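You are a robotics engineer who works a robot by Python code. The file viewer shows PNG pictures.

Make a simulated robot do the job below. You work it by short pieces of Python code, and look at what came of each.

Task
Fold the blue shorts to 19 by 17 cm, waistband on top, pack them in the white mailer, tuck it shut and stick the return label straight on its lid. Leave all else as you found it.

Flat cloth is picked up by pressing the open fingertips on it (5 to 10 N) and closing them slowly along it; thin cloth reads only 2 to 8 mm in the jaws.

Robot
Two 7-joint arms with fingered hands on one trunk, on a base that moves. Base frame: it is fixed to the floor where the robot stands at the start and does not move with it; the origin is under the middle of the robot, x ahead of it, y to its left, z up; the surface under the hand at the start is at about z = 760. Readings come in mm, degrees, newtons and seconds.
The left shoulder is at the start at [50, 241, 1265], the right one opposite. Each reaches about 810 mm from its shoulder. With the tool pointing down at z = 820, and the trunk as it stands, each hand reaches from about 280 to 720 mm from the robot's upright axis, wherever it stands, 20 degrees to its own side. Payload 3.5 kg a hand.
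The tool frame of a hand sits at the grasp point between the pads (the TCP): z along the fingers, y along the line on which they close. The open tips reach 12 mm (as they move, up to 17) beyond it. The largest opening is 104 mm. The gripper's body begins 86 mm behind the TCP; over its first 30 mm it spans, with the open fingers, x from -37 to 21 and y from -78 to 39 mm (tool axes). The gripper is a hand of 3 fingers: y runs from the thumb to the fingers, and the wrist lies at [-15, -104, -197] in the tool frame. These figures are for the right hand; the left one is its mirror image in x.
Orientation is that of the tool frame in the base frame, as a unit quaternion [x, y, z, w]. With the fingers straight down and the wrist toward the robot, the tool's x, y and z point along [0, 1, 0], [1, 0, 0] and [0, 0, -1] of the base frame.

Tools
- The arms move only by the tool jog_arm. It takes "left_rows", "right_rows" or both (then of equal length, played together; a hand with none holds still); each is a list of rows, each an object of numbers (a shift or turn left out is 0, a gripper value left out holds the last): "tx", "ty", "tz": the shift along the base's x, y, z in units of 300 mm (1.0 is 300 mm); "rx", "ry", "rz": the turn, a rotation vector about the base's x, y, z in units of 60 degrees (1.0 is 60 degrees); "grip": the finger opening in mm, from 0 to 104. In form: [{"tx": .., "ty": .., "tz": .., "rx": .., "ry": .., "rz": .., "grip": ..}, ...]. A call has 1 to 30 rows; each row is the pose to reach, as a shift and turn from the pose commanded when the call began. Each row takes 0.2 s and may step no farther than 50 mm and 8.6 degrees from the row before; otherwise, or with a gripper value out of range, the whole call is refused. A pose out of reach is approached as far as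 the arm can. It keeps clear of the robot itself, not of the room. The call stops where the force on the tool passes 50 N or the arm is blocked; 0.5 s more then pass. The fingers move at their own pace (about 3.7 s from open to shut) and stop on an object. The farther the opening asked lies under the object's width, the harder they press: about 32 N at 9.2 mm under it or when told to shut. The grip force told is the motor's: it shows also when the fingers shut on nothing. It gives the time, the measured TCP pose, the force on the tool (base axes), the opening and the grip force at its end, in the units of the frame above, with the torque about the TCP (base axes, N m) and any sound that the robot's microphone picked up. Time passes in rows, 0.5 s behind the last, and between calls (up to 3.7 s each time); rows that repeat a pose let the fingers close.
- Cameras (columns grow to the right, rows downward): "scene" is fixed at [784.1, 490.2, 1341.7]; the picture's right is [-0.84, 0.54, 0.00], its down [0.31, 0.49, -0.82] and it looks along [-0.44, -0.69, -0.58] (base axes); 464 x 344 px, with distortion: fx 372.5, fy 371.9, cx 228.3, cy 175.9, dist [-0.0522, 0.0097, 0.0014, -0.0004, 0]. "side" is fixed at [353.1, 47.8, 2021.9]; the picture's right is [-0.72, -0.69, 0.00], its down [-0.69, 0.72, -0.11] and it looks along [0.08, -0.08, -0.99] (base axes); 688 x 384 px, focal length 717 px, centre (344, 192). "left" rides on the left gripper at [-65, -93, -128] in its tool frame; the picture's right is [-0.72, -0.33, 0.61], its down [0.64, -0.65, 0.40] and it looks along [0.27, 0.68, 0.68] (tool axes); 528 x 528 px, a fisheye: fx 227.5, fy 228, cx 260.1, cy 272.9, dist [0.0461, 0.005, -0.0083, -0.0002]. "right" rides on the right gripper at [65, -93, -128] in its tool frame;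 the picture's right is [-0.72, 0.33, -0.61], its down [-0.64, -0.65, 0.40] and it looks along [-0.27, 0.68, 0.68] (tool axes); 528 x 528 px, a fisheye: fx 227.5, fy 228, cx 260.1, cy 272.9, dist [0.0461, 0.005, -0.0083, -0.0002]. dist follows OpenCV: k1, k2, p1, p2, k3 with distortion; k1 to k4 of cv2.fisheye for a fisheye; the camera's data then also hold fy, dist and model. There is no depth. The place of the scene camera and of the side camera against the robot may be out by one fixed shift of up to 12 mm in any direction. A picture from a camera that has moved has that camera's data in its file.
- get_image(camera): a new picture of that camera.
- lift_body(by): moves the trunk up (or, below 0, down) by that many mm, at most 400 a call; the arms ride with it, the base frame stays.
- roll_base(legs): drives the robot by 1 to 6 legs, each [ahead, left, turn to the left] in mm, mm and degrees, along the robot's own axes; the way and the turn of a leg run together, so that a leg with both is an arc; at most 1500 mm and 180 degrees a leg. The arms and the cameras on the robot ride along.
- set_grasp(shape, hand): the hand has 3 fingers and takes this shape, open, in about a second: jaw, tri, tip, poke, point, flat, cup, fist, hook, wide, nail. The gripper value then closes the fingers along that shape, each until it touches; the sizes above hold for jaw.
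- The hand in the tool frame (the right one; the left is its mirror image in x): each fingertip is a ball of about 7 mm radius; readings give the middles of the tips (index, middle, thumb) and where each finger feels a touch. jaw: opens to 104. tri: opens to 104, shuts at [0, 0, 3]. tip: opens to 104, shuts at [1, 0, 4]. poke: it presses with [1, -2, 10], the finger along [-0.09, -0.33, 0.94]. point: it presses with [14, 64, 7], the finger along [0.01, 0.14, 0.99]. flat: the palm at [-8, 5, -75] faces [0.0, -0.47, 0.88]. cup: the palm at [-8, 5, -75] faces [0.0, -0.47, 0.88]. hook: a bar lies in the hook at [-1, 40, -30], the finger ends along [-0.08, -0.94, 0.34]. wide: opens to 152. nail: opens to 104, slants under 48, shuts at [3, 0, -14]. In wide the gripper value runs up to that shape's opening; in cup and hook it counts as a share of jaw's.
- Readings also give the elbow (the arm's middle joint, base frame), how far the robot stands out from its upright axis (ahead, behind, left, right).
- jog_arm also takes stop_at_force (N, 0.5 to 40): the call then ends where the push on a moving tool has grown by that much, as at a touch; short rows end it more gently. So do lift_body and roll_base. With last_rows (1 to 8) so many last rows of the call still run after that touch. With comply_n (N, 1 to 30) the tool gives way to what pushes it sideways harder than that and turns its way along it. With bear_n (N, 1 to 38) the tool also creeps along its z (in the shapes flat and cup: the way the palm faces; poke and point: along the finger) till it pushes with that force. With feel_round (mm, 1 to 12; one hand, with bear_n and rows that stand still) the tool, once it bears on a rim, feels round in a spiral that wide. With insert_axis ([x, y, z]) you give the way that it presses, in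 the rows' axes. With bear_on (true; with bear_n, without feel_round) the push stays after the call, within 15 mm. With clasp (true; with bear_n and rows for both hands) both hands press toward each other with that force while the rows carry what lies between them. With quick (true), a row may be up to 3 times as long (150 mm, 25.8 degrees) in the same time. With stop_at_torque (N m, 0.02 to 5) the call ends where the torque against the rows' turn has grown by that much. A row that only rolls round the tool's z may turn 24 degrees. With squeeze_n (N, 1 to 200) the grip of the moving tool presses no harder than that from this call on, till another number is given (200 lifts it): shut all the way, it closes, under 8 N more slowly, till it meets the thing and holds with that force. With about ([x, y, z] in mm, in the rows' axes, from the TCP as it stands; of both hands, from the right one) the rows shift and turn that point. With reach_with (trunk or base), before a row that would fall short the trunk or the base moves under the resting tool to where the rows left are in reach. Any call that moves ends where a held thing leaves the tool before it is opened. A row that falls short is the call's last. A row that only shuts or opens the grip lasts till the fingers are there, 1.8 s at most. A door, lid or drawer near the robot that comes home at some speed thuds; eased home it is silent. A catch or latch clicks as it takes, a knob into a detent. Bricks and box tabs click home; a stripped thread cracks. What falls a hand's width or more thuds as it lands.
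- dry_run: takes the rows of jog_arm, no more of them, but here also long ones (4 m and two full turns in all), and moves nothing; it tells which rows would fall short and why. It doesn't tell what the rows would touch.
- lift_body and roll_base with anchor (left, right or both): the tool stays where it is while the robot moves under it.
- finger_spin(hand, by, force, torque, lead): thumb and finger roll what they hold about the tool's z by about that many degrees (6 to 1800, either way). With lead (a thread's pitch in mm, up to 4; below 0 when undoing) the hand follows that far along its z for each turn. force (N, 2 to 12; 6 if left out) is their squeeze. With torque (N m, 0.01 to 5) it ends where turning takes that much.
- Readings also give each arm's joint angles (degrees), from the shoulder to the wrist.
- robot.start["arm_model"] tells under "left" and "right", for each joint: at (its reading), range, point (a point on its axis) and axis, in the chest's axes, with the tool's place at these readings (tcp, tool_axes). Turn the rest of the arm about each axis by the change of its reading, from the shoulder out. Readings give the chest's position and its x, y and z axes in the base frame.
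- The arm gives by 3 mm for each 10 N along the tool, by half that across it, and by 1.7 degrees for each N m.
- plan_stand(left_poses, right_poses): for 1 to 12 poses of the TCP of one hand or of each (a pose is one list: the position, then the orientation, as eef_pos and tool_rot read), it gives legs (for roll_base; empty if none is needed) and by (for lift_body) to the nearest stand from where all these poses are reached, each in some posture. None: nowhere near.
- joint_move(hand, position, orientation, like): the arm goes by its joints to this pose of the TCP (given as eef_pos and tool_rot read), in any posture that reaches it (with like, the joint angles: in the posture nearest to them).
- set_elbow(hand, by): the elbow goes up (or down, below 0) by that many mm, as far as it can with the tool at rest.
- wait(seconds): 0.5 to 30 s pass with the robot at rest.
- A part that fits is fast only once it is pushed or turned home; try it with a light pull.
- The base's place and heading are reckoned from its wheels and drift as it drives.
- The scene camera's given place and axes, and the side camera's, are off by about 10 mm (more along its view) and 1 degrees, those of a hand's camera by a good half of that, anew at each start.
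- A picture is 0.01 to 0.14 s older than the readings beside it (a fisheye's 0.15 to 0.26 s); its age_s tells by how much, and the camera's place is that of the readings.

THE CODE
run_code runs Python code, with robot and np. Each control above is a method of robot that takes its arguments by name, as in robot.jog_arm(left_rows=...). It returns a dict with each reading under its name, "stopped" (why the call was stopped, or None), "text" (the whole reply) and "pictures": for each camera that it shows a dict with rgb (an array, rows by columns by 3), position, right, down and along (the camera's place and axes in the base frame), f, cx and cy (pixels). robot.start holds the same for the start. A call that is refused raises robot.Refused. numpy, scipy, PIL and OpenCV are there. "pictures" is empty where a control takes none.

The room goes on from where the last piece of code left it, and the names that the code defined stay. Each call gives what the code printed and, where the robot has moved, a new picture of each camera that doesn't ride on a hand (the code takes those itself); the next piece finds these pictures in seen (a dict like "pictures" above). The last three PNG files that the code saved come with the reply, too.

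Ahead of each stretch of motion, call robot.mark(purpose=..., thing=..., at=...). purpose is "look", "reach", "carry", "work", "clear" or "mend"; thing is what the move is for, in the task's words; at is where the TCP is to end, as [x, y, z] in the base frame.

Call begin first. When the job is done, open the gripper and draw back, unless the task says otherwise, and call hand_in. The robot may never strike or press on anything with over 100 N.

Request:
begin()

```text
The code runs in /workdir/runs/start0.
clock: 0.0
left_eef_pos: [373.5, 168.4, 984.2]
left_tool_rot: [0.707, 0.707, 0.0, 0.0]
left_force: [0.0, 0.0, 0.0]
left_moment: [0.0, 0.0, 0.0]
left_finger_gap: 103.7
left_gripper_force: 0.1
left_shape: jaw
left_fingertips: [[-6.2, 58.1, 3.3], [10.8, 59.2, 4.2], [-0.1, -59.0, 1.9]]
left_joint angles: [12.3, 11.3, -20.6, 142.7, -0.9, -111.3, 23.0]
left_elbow: [116.0, 290.0, 973.0]
right_eef_pos: [544.4, -154.0, 1056.3]
right_tool_rot: [0.706, 0.708, 0.0, 0.0]
right_force: [0.0, 0.0, 0.0]
right_moment: [0.0, 0.0, 0.0]
right_finger_gap: 103.6
right_gripper_force: 0.0
right_shape: jaw
right_fingertips: [[6.6, 57.8, 3.3], [-11.3, 59.1, 3.9], [0.0, -59.1, 1.9]]
right_joint angles: [69.9, 34.7, -59.5, 105.8, 41.3, -90.5, 56.7]
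right_elbow: [294.0, -392.0, 1167.0]
trunk travel left (down, up): [-360.0, 394.0]
robot x, y, heading: [-0.8, -3.0, 0.2]
stands out: [620.0, 240.0, 350.0, 460.0]
chest position: [30.3, 0.0, 1266.2]
chest axes: [[0.9964, 0.0, -0.0842], [0.0, 1.0, 0.0], [0.0842, 0.0, 0.9964]]
at 0 s; pictures: scene, side
```

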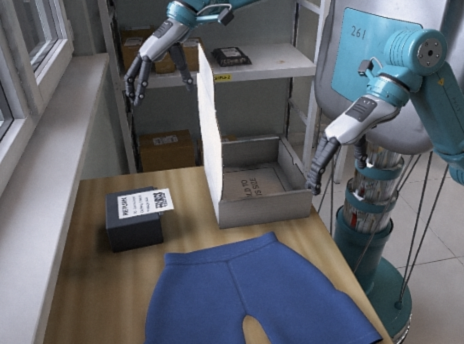

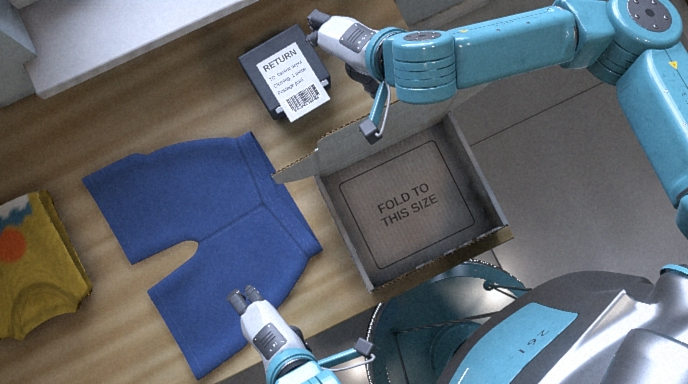

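```python
import numpy as np, cv2, os
from PIL import Image
print(robot.start.keys())
print(robot.start.get('text'))
for k,v in robot.start['pictures'].items():
    print(k,{a:(b if a!='rgb' else b.shape) for a,b in v.items()})
print(robot.start['arm_model'])
P={}
for c in ['scene','side','left','right']:
    r=robot.get_image(camera=c)
    P[c]=r['pictures'][c]
    print(c,{a:(b if a!='rgb' else b.shape) for a,b in P[c].items()})
def save(img,name,s=2):
    im=cv2.resize(np.asarray(img),None,fx=s,fy=s,interpolation=cv2.INTER_CUBIC)
    Image.fromarray(im).save(name)
save(P['scene']['rgb'],'scene0.png',3)
save(P['side']['rgb'],'side0.png',2.5)
save(np.hstack([P['left']['rgb'],P['right']['rgb']]),'hands0.png',1.8)
print(os.getcwd())
```

```text
dict_keys(['stopped', 'text', 'clock', 'left_eef_pos', 'left_tool_rot', 'left_force', 'left_moment', 'left_finger_gap', 'left_gripper_force', 'left_shape', 'left_fingertips', 'left_joint angles', 'left_elbow', 'right_eef_pos', 'right_tool_rot', 'right_force', 'right_moment', 'right_finger_gap', 'right_gripper_force', 'right_shape', 'right_fingertips', 'right_joint angles', 'right_elbow', 'trunk travel left (down, up)', 'robot x, y, heading', 'stands out', 'chest position', 'chest axes', 'pictures', 'arm_model'])
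clock: 0.0
left_eef_pos: [373.5, 168.4, 984.2]
left_tool_rot: [0.707, 0.707, 0.0, 0.0]
left_force: [0.0, 0.0, 0.0]
left_moment: [0.0, 0.0, 0.0]
left_finger_gap: 103.7
left_gripper_force: 0.1
left_shape: jaw
left_fingertips: [[-6.2, 58.1, 3.3], [10.8, 59.2, 4.2], [-0.1, -59.0, 1.9]]
left_joint angles: [12.3, 11.3, -20.6, 142.7, -0.9, -111.3, 23.0]
left_elbow: [116.0, 290.0, 973.0]
right_eef_pos: [544.4, -154.0, 1056.3]
right_tool_rot: [0.706, 0.708, 0.0, 0.0]
right_force: [0.0, 0.0, 0.0]
right_moment: [0.0, 0.0, 0.0]
right_finger_gap: 103.6
right_gripper_force: 0.0
right_shape: jaw
right_fingertips: [[6.6, 57.8, 3.3], [-11.3, 59.1, 3.9], [0.0, -59.1, 1.9]]
right_joint angles: [69.9, 34.7, -59.5, 105.8, 41.3, -90.5, 56.7]
right_elbow: [294.0, -392.0, 1167.0]
trunk travel left (down, up): [-360.0, 394.0]
robot x, y, heading: [-0.8, -3.0, 0.2]
stands out: [620.0, 240.0, 350.0, 460.0]
chest position: [30.3, 0.0, 1266.2]
chest axes: [[0.9964, 0.0, -0.0842], [0.0, 1.0, 0.0], [0.0842, 0.0, 0.9964]]
scene {'position': array([ 784.1,  490.2, 1341.7]), 'right': array([-0.843 ,  0.5379,  0.    ]), 'down': array([ 0.3095,  0.4851, -0.8179]), 'along': array([-0.4399, -0.6895, -0.5754]), 'f': 372.5, 'cx': 228.3, 'cy': 175.9, 'fy': 371.9, 'dist': array([-0.0522,  0.0097,  0.0014, -0.0004,  0.    ]), 'model': 'radial', 'age_s': 0.026, 'rgb': (344, 464, 3)}
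right {'position': array([ 451.9,  -89.6, 1184.3]), 'right': array([ 0.3261, -0.7179,  0.615 ]), 'down': array([-0.6522, -0.6418, -0.4034]), 'along': array([ 0.6843, -0.2696, -0.6775]), 'f': 227.5, 'cx': 260.1, 'cy': 272.9, 'fy': 228.0, 'dist': array([ 0.0461,  0.005 , -0.0083, -0.0002]), 'model': 'fisheye', 'age_s': 0.205, 'rgb': (528, 528, 3)}
left {'position': array([ 280.5,  103. , 1112.1]), 'right': array([-0.3268, -0.7197, -0.6124]), 'down': array([-0.6518,  0.641 , -0.4053]), 'along': array([ 0.6843,  0.2667, -0.6786]), 'f': 227.5, 'cx': 260.1, 'cy': 272.9, 'fy': 228.0, 'dist': array([ 0.0461,  0.005 , -0.0083, -0.0002]), 'model': 'fisheye', 'age_s': 0.22, 'rgb': (528, 528, 3)}
side {'position': array([ 353.1,   47.8, 2021.9]), 'right': array([-0.721, -0.693,  0.   ]), 'down': array([-0.6888,  0.7166, -0.1095]), 'along': array([ 0.0759, -0.079 , -0.994 ]), 'f': 716.6, 'cx': 344.0, 'cy': 192.0, 'age_s': 0.019, 'rgb': (384, 688, 3)}
{'left': {'at': [12.28, 11.28, -20.62, 142.71, -0.88, -111.25, 23.04], 'range': [[-66.0, 170.0], [-23.0, 147.0], [-147.0, 147.0], [2.0, 144.0], [-164.0, 164.0], [-115.0, 115.0], [-172.0, 172.0]], 'point': [[20.0, 173.5, 0.0], [20.0, 240.5, 0.0], [38.9, 258.2, -86.7], [109.6, 289.6, -285.2], [169.8, 252.6, -223.8], [245.0, 183.5, -64.4], [281.7, 183.5, -105.4]], 'axis': [[0.0, -1.0, 0.0], [0.9771, 0.0, 0.2127], [-0.2086, -0.1956, 0.9582], [-0.3051, -0.9179, -0.2538], [-0.3969, 0.3649, -0.8422], [-0.2918, -0.9202, -0.2611], [-0.6672, 0.0002, 0.7449]], 'slides': [False, False, False, False, False, False, False], 'tcp': [365.7, 168.4, -252.1], 'tool_axes': [[0.0003, 1.0, 0.0], [0.9964, -0.0003, 0.0846], [0.0846, 0.0, -0.9964]]}, 'right': {'at': [69.87, 34.7, -59.53, 105.78, 41.28, -90.54, 56.73], 'range': [[-66.0, 170.0], [-23.0, 147.0], [-147.0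, 147.0], [2.0, 144.0], [-164.0, 164.0], [-115.0, 115.0], [-172.0, 172.0]], 'point': [[20.0, -173.5, 0.0], [20.0, -240.5, 0.0], [89.8, -292.0, -25.6], [271.1, -391.8, -76.5], [333.1, -327.5, -48.7], [409.1, -169.1, 21.8], [445.8, -169.1, -19.1]], 'axis': [[0.0, -1.0, 0.0], [-0.3442, 0.0, -0.9389], [0.772, -0.5692, -0.283], [0.0256, -0.417, 0.9086], [0.4013, 0.8367, 0.3727], [0.6232, -0.5476, 0.5583], [0.6674, 0.0003, -0.7447]], 'slides': [False, False, False, False, False, False, False], 'tcp': [529.9, -154.0, -165.9], 'tool_axes': [[-0.0011, 1.0, -0.0005], [0.9964, 0.0011, 0.0848], [0.0848, -0.0004, -0.9964]]}}
scene {'position': array([ 784.1,  490.2, 1341.7]), 'right': array([-0.843 ,  0.5379,  0.    ]), 'down': array([ 0.3095,  0.4851, -0.8179]), 'along': array([-0.4399, -0.6895, -0.5754]), 'f': 372.5, 'cx': 228.3, 'cy': 175.9, 'fy': 371.9, 'dist': array([-0.0522,  0.0097,  0.0014, -0.0004,  0.    ]), 'model': 'radial', 'age_s': 0.026, 'rgb': (344, 464, 3)}
side {'position': array([ 353.1,   47.8, 2021.9]), 'right': array([-0.721, -0.693,  0.   ]), 'down': array([-0.6888,  0.7166, -0.1095]), 'along': array([ 0.0759, -0.079 , -0.994 ]), 'f': 716.6, 'cx': 344.0, 'cy': 192.0, 'age_s': 0.019, 'rgb': (384, 688, 3)}
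left {'position': array([ 280.5,  103. , 1112.1]), 'right': array([-0.3268, -0.7197, -0.6124]), 'down': array([-0.6518,  0.641 , -0.4053]), 'along': array([ 0.6843,  0.2667, -0.6786]), 'f': 227.5, 'cx': 260.1, 'cy': 272.9, 'fy': 228.0, 'dist': array([ 0.0461,  0.005 , -0.0083, -0.0002]), 'model': 'fisheye', 'age_s': 0.22, 'rgb': (528, 528, 3)}
right {'position': array([ 451.9,  -89.6, 1184.3]), 'right': array([ 0.3261, -0.7179,  0.615 ]), 'down': array([-0.6522, -0.6418, -0.4034]), 'along': array([ 0.6843, -0.2696, -0.6775]), 'f': 227.5, 'cx': 260.1, 'cy': 272.9, 'fy': 228.0, 'dist': array([ 0.0461,  0.005 , -0.0083, -0.0002]), 'model': 'fisheye', 'age_s': 0.205, 'rgb': (528, 528, 3)}
/workdir/runs/start0
at 0 s; pictures: scene0.png, side0.png, hands0.png
```

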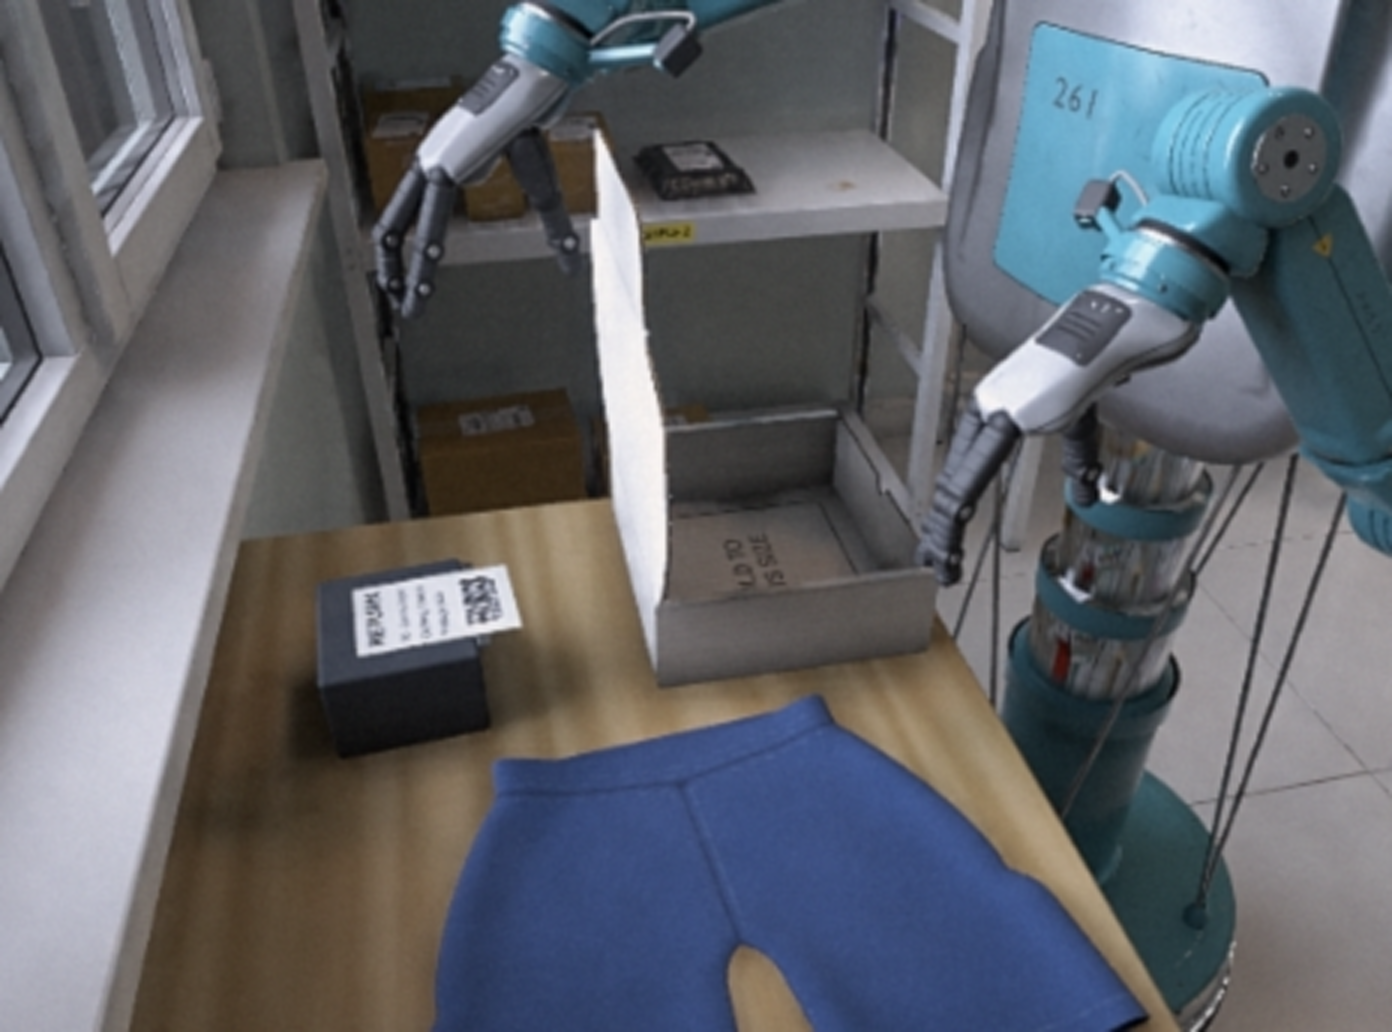

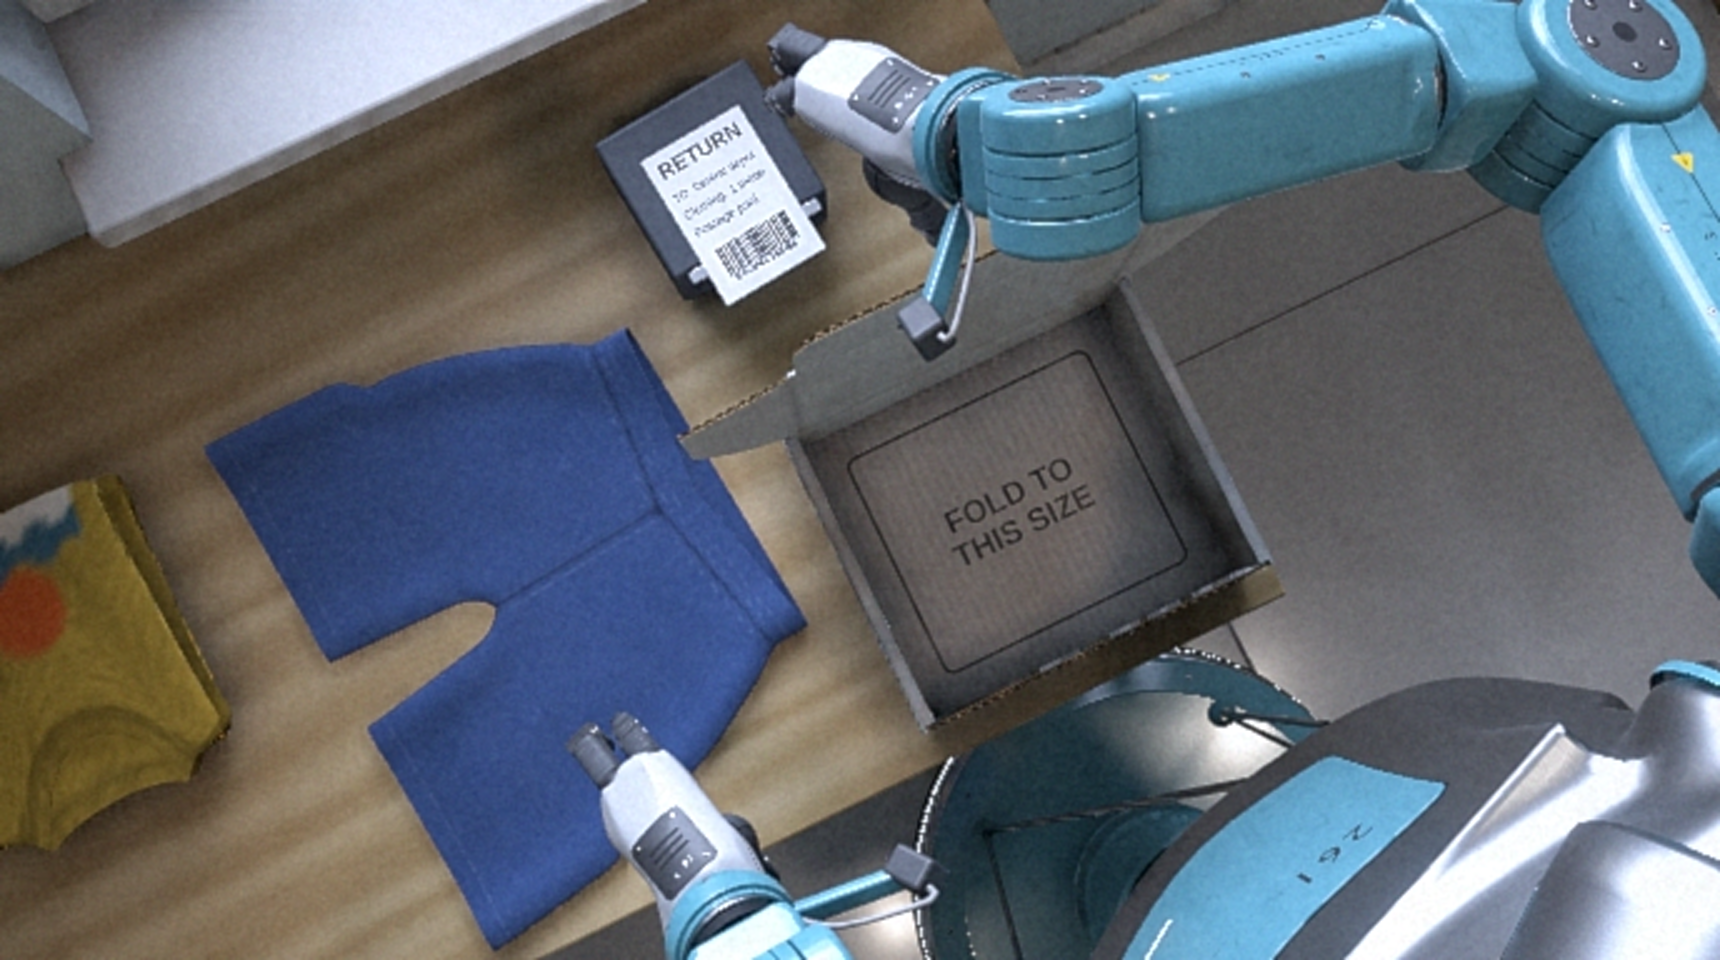

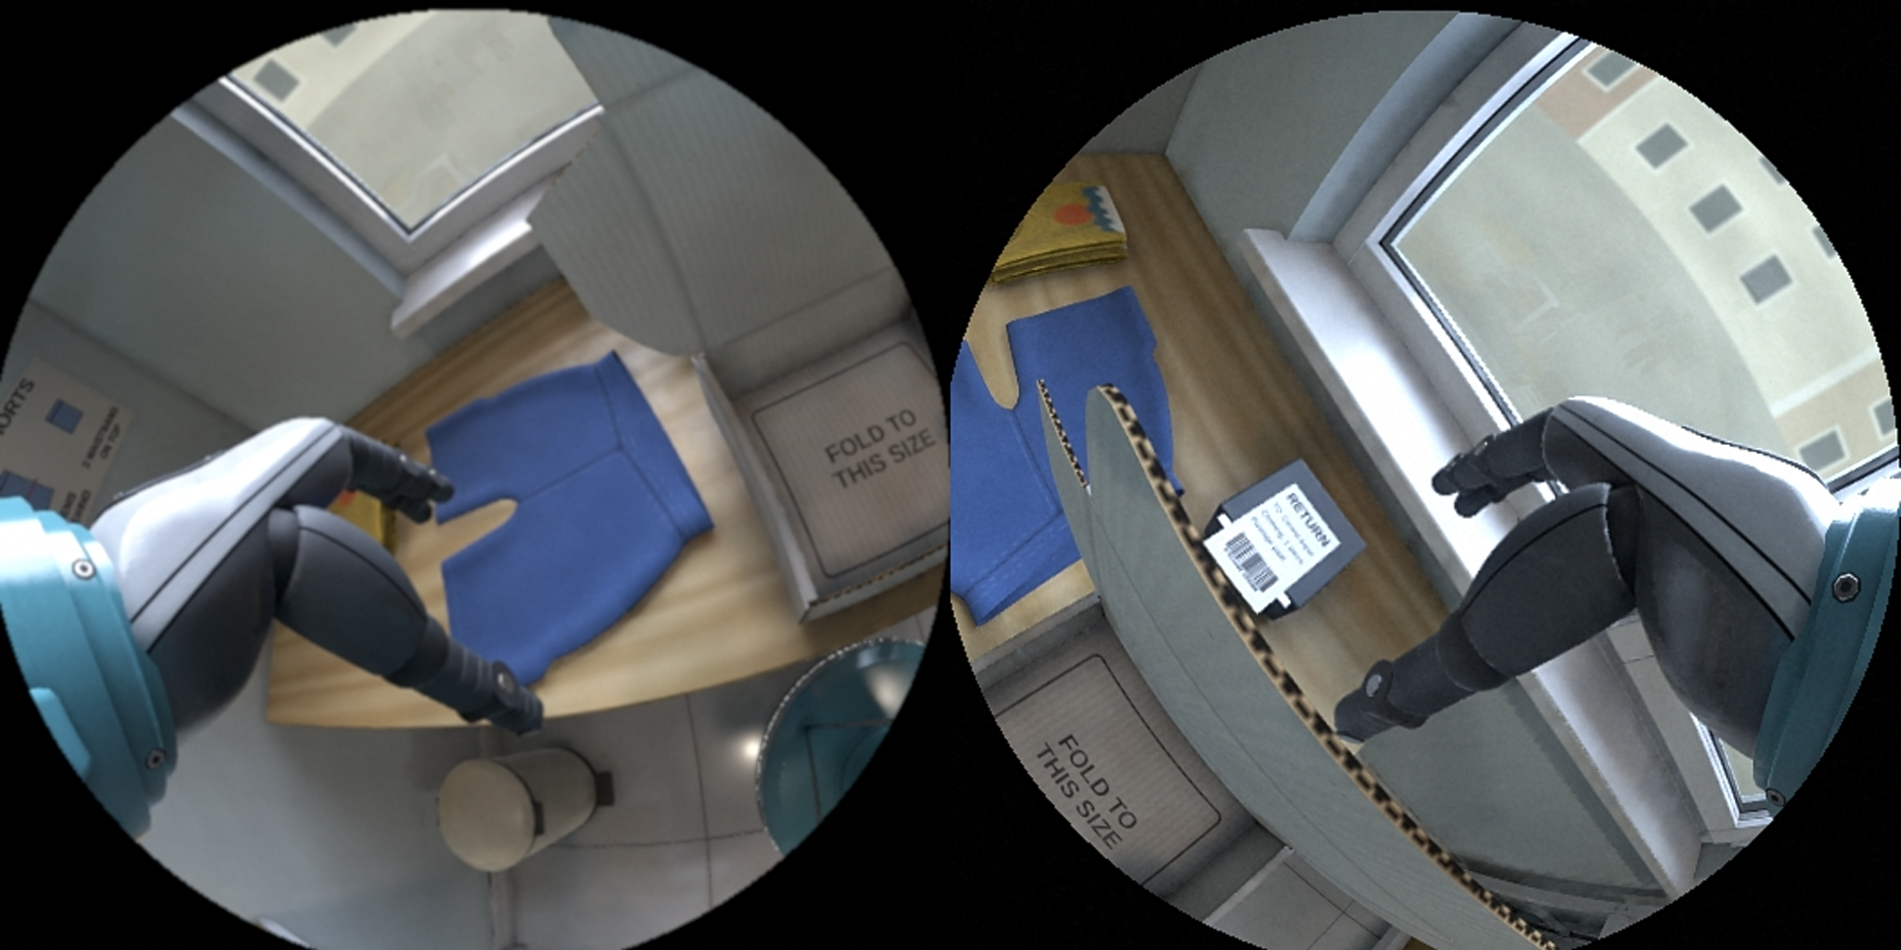

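```python
from scipy.spatial.transform import Rotation as R
def camR(c): 
    M=np.stack([c['right'],c['down'],c['along']],1).astype(float)
    u,s,vt=np.linalg.svd(M); return u@vt
def proj(c,X):
    X=np.asarray(X,float); sh=X.shape[:-1]; X=X.reshape(-1,3)
    q=(X-c['position'])@camR(c)
    fx=c['f']; fy=c.get('fy',fx); m=c.get('model')
    if m=='fisheye':
        r=np.hypot(q[:,0],q[:,1]); th=np.arctan2(r,q[:,2]); k=c['dist']
        td=th*(1+k[0]*th**2+k[1]*th**4+k[2]*th**6+k[3]*th**8)
        s=td/np.maximum(r,1e-9); x=q[:,0]*s; y=q[:,1]*s
        x=np.where(th>1.5,1e3,x)
    else:
        z=np.where(q[:,2]>1,q[:,2],np.nan)
        x=q[:,0]/z; y=q[:,1]/z
        if m=='radial':
            k1,k2,p1,p2,k3=c['dist']; r2=x*x+y*y; f=1+k1*r2+k2*r2**2+k3*r2**3
            x,y=x*f+2*p1*x*y+p2*(r2+2*x*x), y*f+p1*(r2+2*y*y)+2*p2*x*y
    return np.stack([x*fx+c['cx'],y*fy+c['cy']],-1).reshape(sh+(2,))
def ray(c,uv):
    uv=np.asarray(uv,float).reshape(-1,2)
    fx=c['f']; fy=c.get('fy',fx); m=c.get('model')
    x=(uv[:,0]-c['cx'])/fx; y=(uv[:,1]-c['cy'])/fy
    if m=='fisheye':
        td=np.hypot(x,y); th=td.copy(); k=c['dist']
        for i in range(30): th=td/(1+k[0]*th**2+k[1]*th**4+k[2]*th**6+k[3]*th**8)
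        s=np.sin(th)/np.maximum(td,1e-9); d=np.stack([x*s,y*s,np.cos(th)],1)
    else:
        if m=='radial':
            K=np.array([[fx,0,c['cx']],[0,fy,c['cy']],[0,0,1.]])
            p=cv2.undistortPoints(uv.reshape(-1,1,2),K,np.array(c['dist'])).reshape(-1,2); x,y=p[:,0],p[:,1]
        d=np.stack([x,y,np.ones_like(x)],1); d/=np.linalg.norm(d,axis=1)[:,None]
    return d@camR(c).T
def onz(c,uv,z):
    d=ray(c,uv); t=(z-c['position'][2])/d[:,2]
    return np.squeeze(c['position']+d*t[:,None])
def tri(obs):
    A=np.zeros((3,3)); b=np.zeros(3); L=[]
    for c,uv in obs:
        d=ray(c,uv)[0]; M=np.eye(3)-np.outer(d,d); A+=M; b+=M@c['position']; L.append((M,c['position']))
    X=np.linalg.solve(A,b)
    return X,[round(float(np.linalg.norm(M@(X-p))),1) for M,p in L]
def ortho(c,z,x0=150,x1=850,y0=-400,y1=550,s=1.5,grid=50):
    # picture: up = +x, left = +y
    H=int((x1-x0)*s); W=int((y1-y0)*s)
    xs=x1-(np.arange(H)+.5)/s; ys=y1-(np.arange(W)+.5)/s
    X=np.stack([np.repeat(xs[:,None],W,1),np.repeat(ys[None],H,0),np.full((H,W),z)],-1)
    uv=np.nan_to_num(proj(c,X),nan=-10).astype(np.float32)
    im=cv2.remap(c['rgb'],uv[...,0],uv[...,1],cv2.INTER_CUBIC)
    if grid:
        ov=im.copy()
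        for x in range(int(np.ceil(x0/grid))*grid,x1,grid):
            r=int((x1-x)*s); cv2.line(ov,(0,r),(W,r),(255,255,0),1)
        for y in range(int(np.ceil(y0/grid))*grid,y1,grid):
            q=int((y1-y)*s); cv2.line(ov,(q,0),(q,H),(255,255,0),1)
        im=cv2.addWeighted(im,.75,ov,.25,0)
        for x in range(int(np.ceil(x0/grid))*grid,x1,grid):
            cv2.putText(im,str(x),(2,int((x1-x)*s)-2),0,.45,(255,255,0),1)
        for y in range(int(np.ceil(y0/grid))*grid,y1,grid):
            cv2.putText(im,str(y),(int((y1-y)*s)+2,12),0,.45,(255,255,0),1)
    return im
def view(c,target,fov=40,W=800,H=800,up=(0,0,1)):
    a=np.asarray(target,float)-c['position']; a/=np.linalg.norm(a)
    r=np.cross(a,up); r/=np.linalg.norm(r); d=np.cross(a,r)
    f=W/2/np.tan(np.radians(fov/2))
    u,v=np.meshgrid(np.arange(W)-W/2,np.arange(H)-H/2)
    X=c['position']+100*(a+u[...,None]/f*r+v[...,None]/f*d)
    uv=np.nan_to_num(proj(c,X),nan=-10).astype(np.float32)
    im=cv2.remap(c['rgb'],uv[...,0],uv[...,1],cv2.INTER_CUBIC)
    return dict(rgb=im,position=c['position'],right=r,down=d,along=a,f=f,cx=W/2,cy=H/2)
def sv(im,name): Image.fromarray(np.ascontiguousarray(im)).save(name)
P0=dict(P)
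sv(ortho(P['side'],760),'o_side.png')
sv(ortho(P['scene'],760),'o_scene.png')
v=view(P['left'],P['left']['position']+ray(P['left'],(30,250))[0]*100,fov=45)
sv(np.clip(v['rgb']*1.6,0,255).astype(np.uint8),'poster.png')
```

```text
at 0 s; pictures: o_side.png, o_scene.png, poster.png
```

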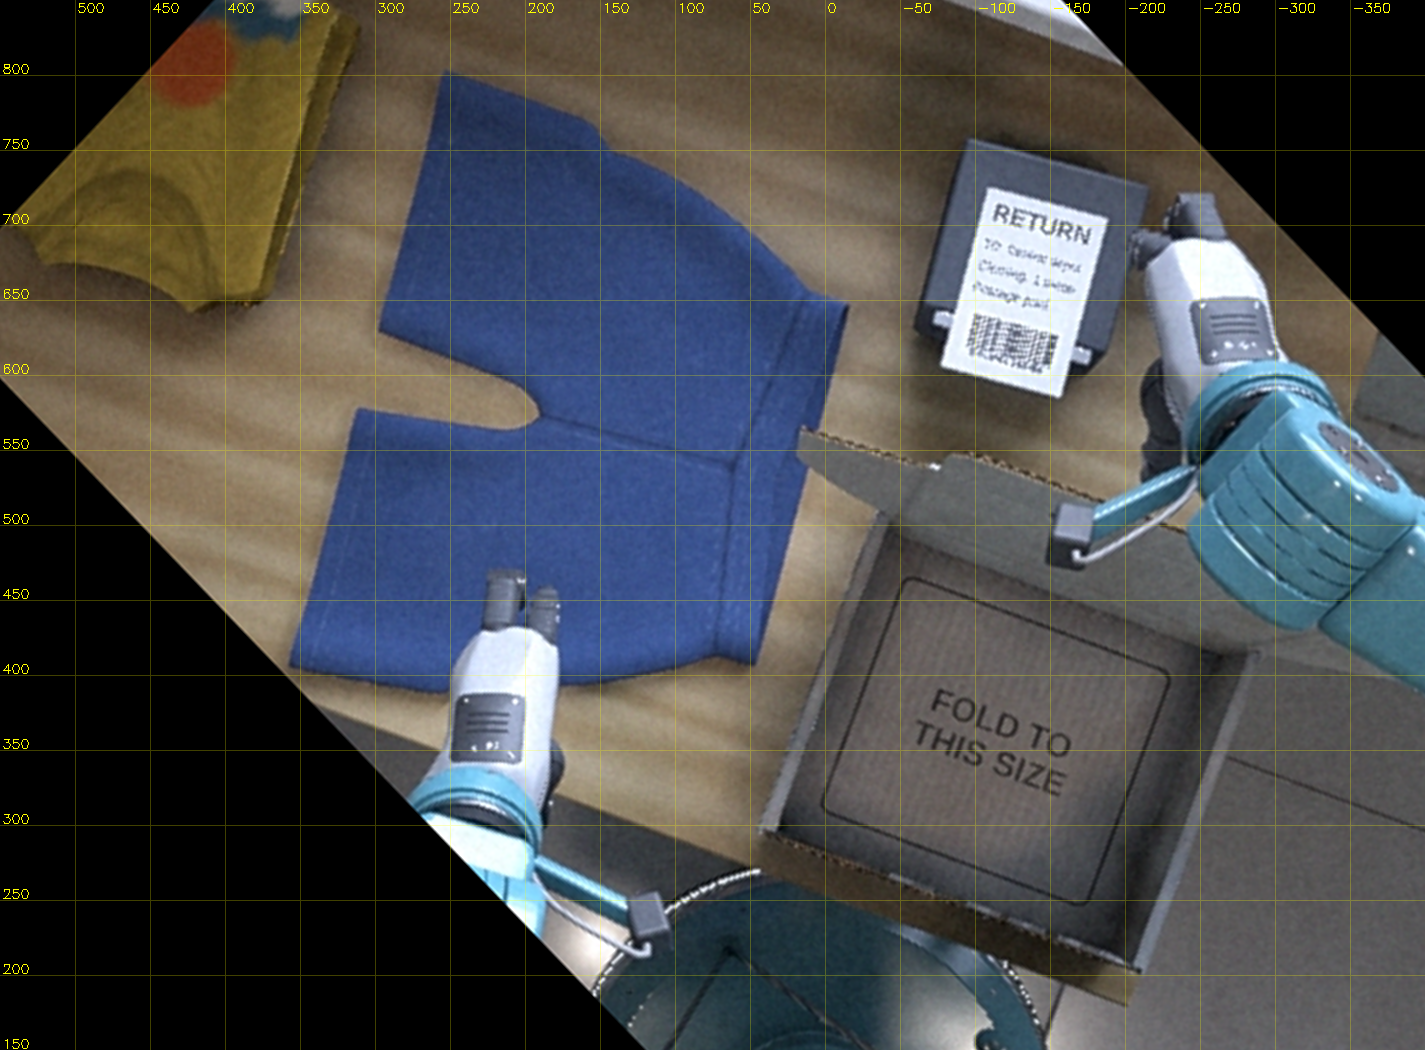

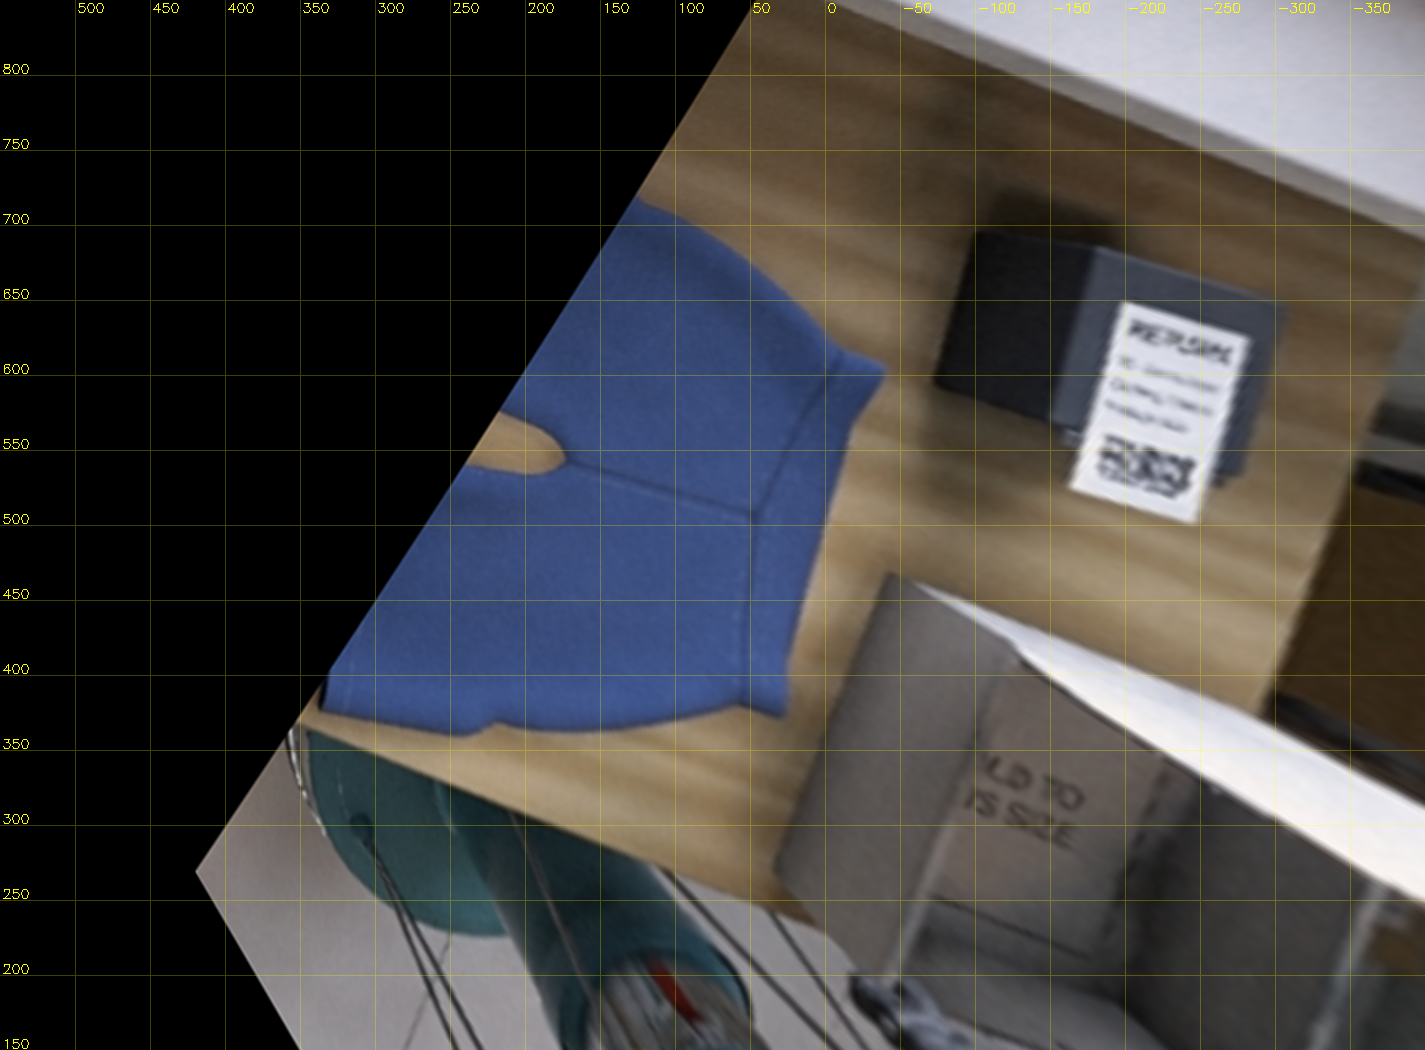

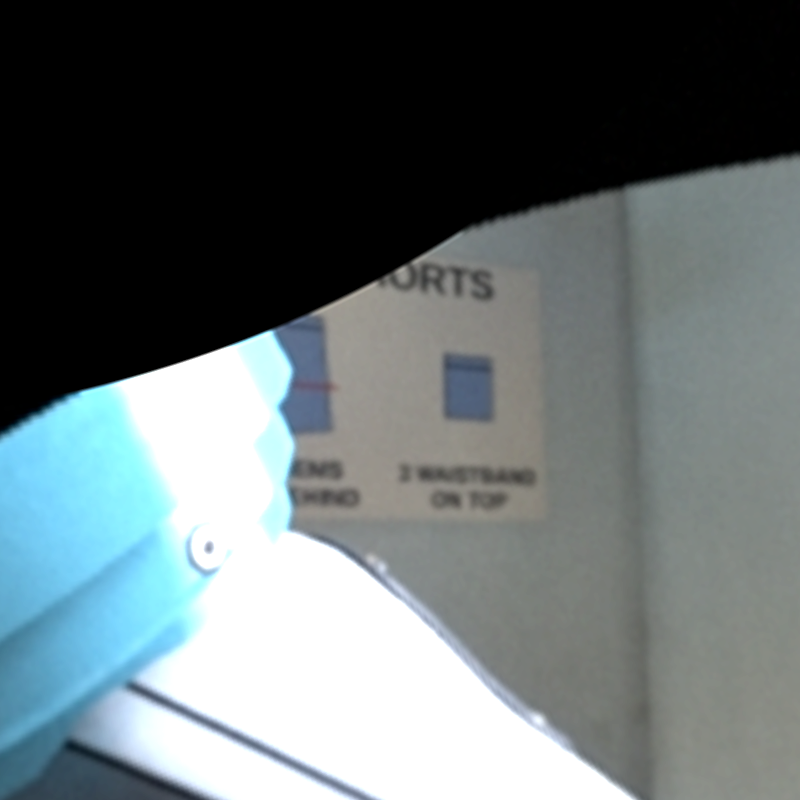

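```python
sv(ortho(P['left'],760),'o_left.png')
sv(ortho(P['right'],760),'o_right.png')
```

```text
at 0 s; pictures: o_left.png, o_right.png
```

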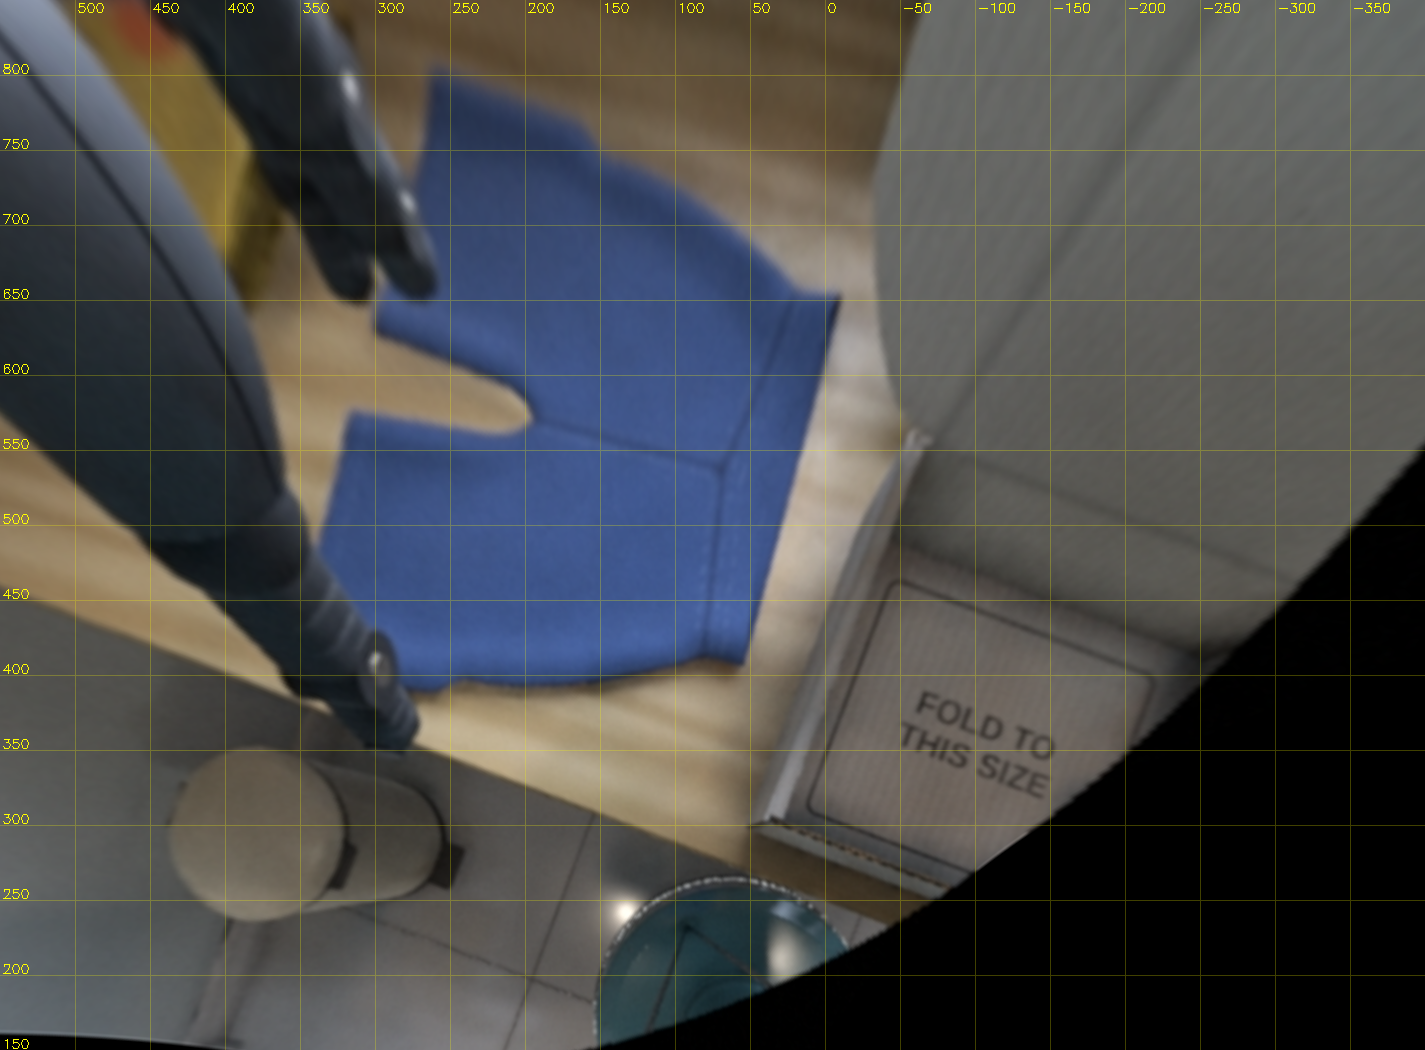

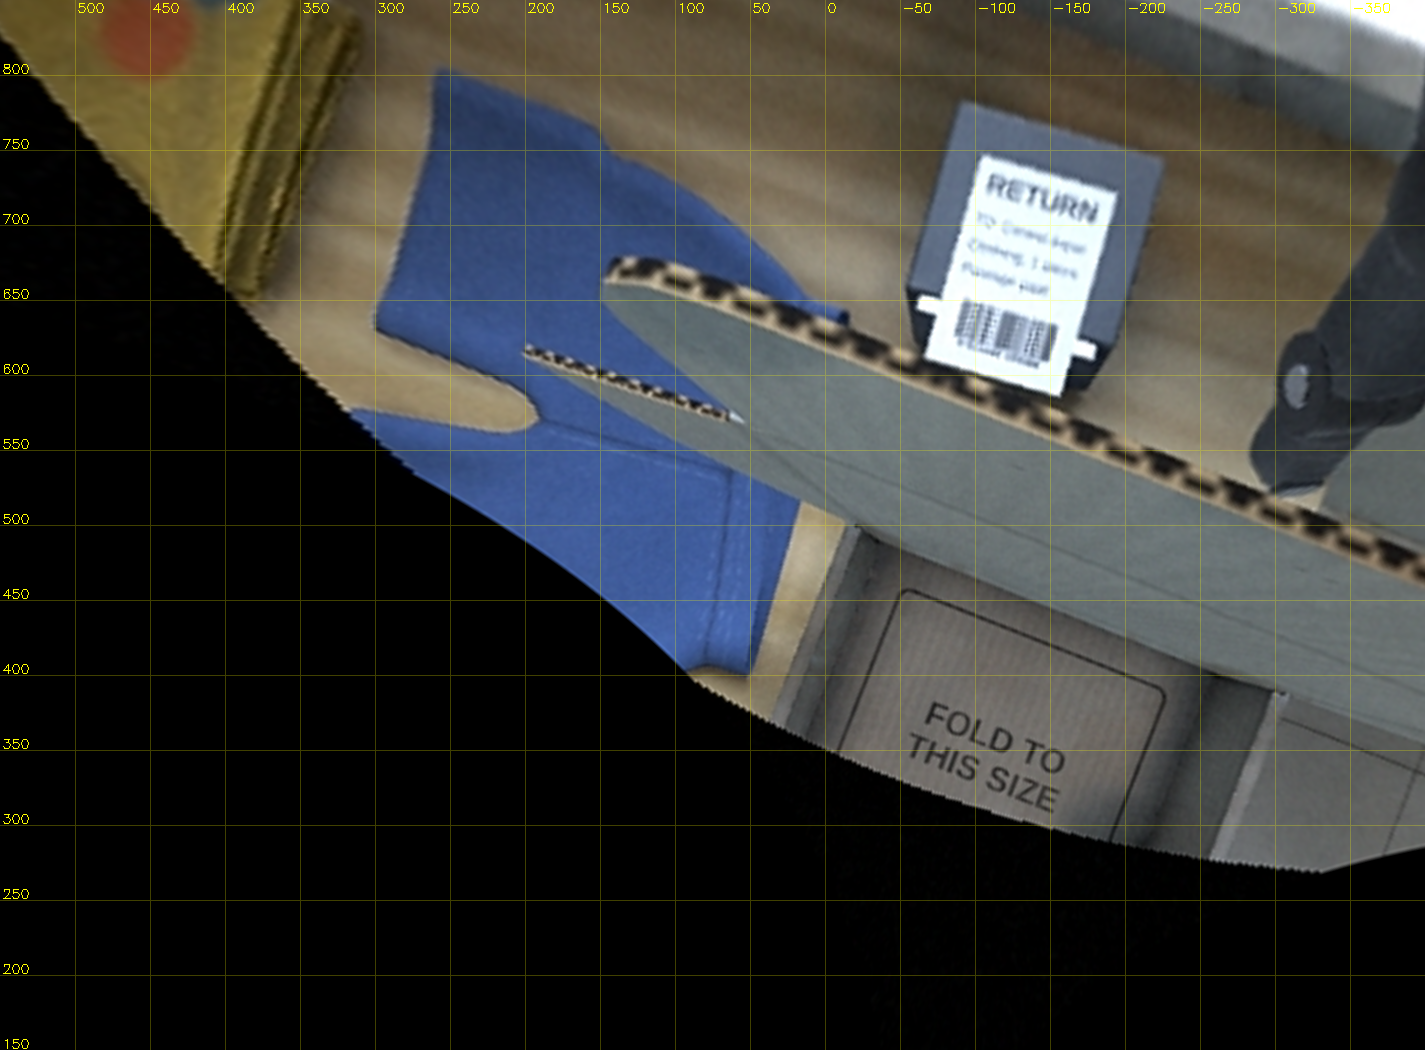

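```python
def crop(img,x0,y0,x1,y1,s,gain=1.0,step=10):
    im=cv2.resize(img[y0:y1,x0:x1],None,fx=s,fy=s,interpolation=cv2.INTER_CUBIC)
    im=np.clip(im*gain,0,255).astype(np.uint8)
    if step:
        for x in range((x0//step+1)*step,x1,step):
            q=int((x-x0+.5)*s); cv2.line(im,(q,0),(q,8),(255,255,0),1)
            if x%(2*step)==0: cv2.putText(im,str(x),(q-12,22),0,.4,(255,255,0),1)
        for y in range((y0//step+1)*step,y1,step):
            q=int((y-y0+.5)*s); cv2.line(im,(0,q),(8,q),(255,255,0),1)
            if y%(2*step)==0: cv2.putText(im,str(y),(10,q+4),0,.4,(255,255,0),1)
    return im
def avg(cam,n=6):
    ps=[robot.get_image(camera=cam)['pictures'][cam] for i in range(n)]
    c=dict(ps[-1]); c['rgb']=np.mean([p['rgb'].astype(float) for p in ps],0).round().astype(np.uint8); return c
P0={c:avg(c) for c in ['scene','side','left','right']}
sv(crop(P0['side']['rgb'],250,60,530,310,5,1.4),'a.png')
sv(crop(P0['scene']['rgb'],100,20,340,260,5,1.1),'b.png')
sv(crop(P0['left']['rgb'],270,0,528,370,4,1.5),'c.png')
```

```text
at 0 s; pictures: a.png, b.png, c.png
```

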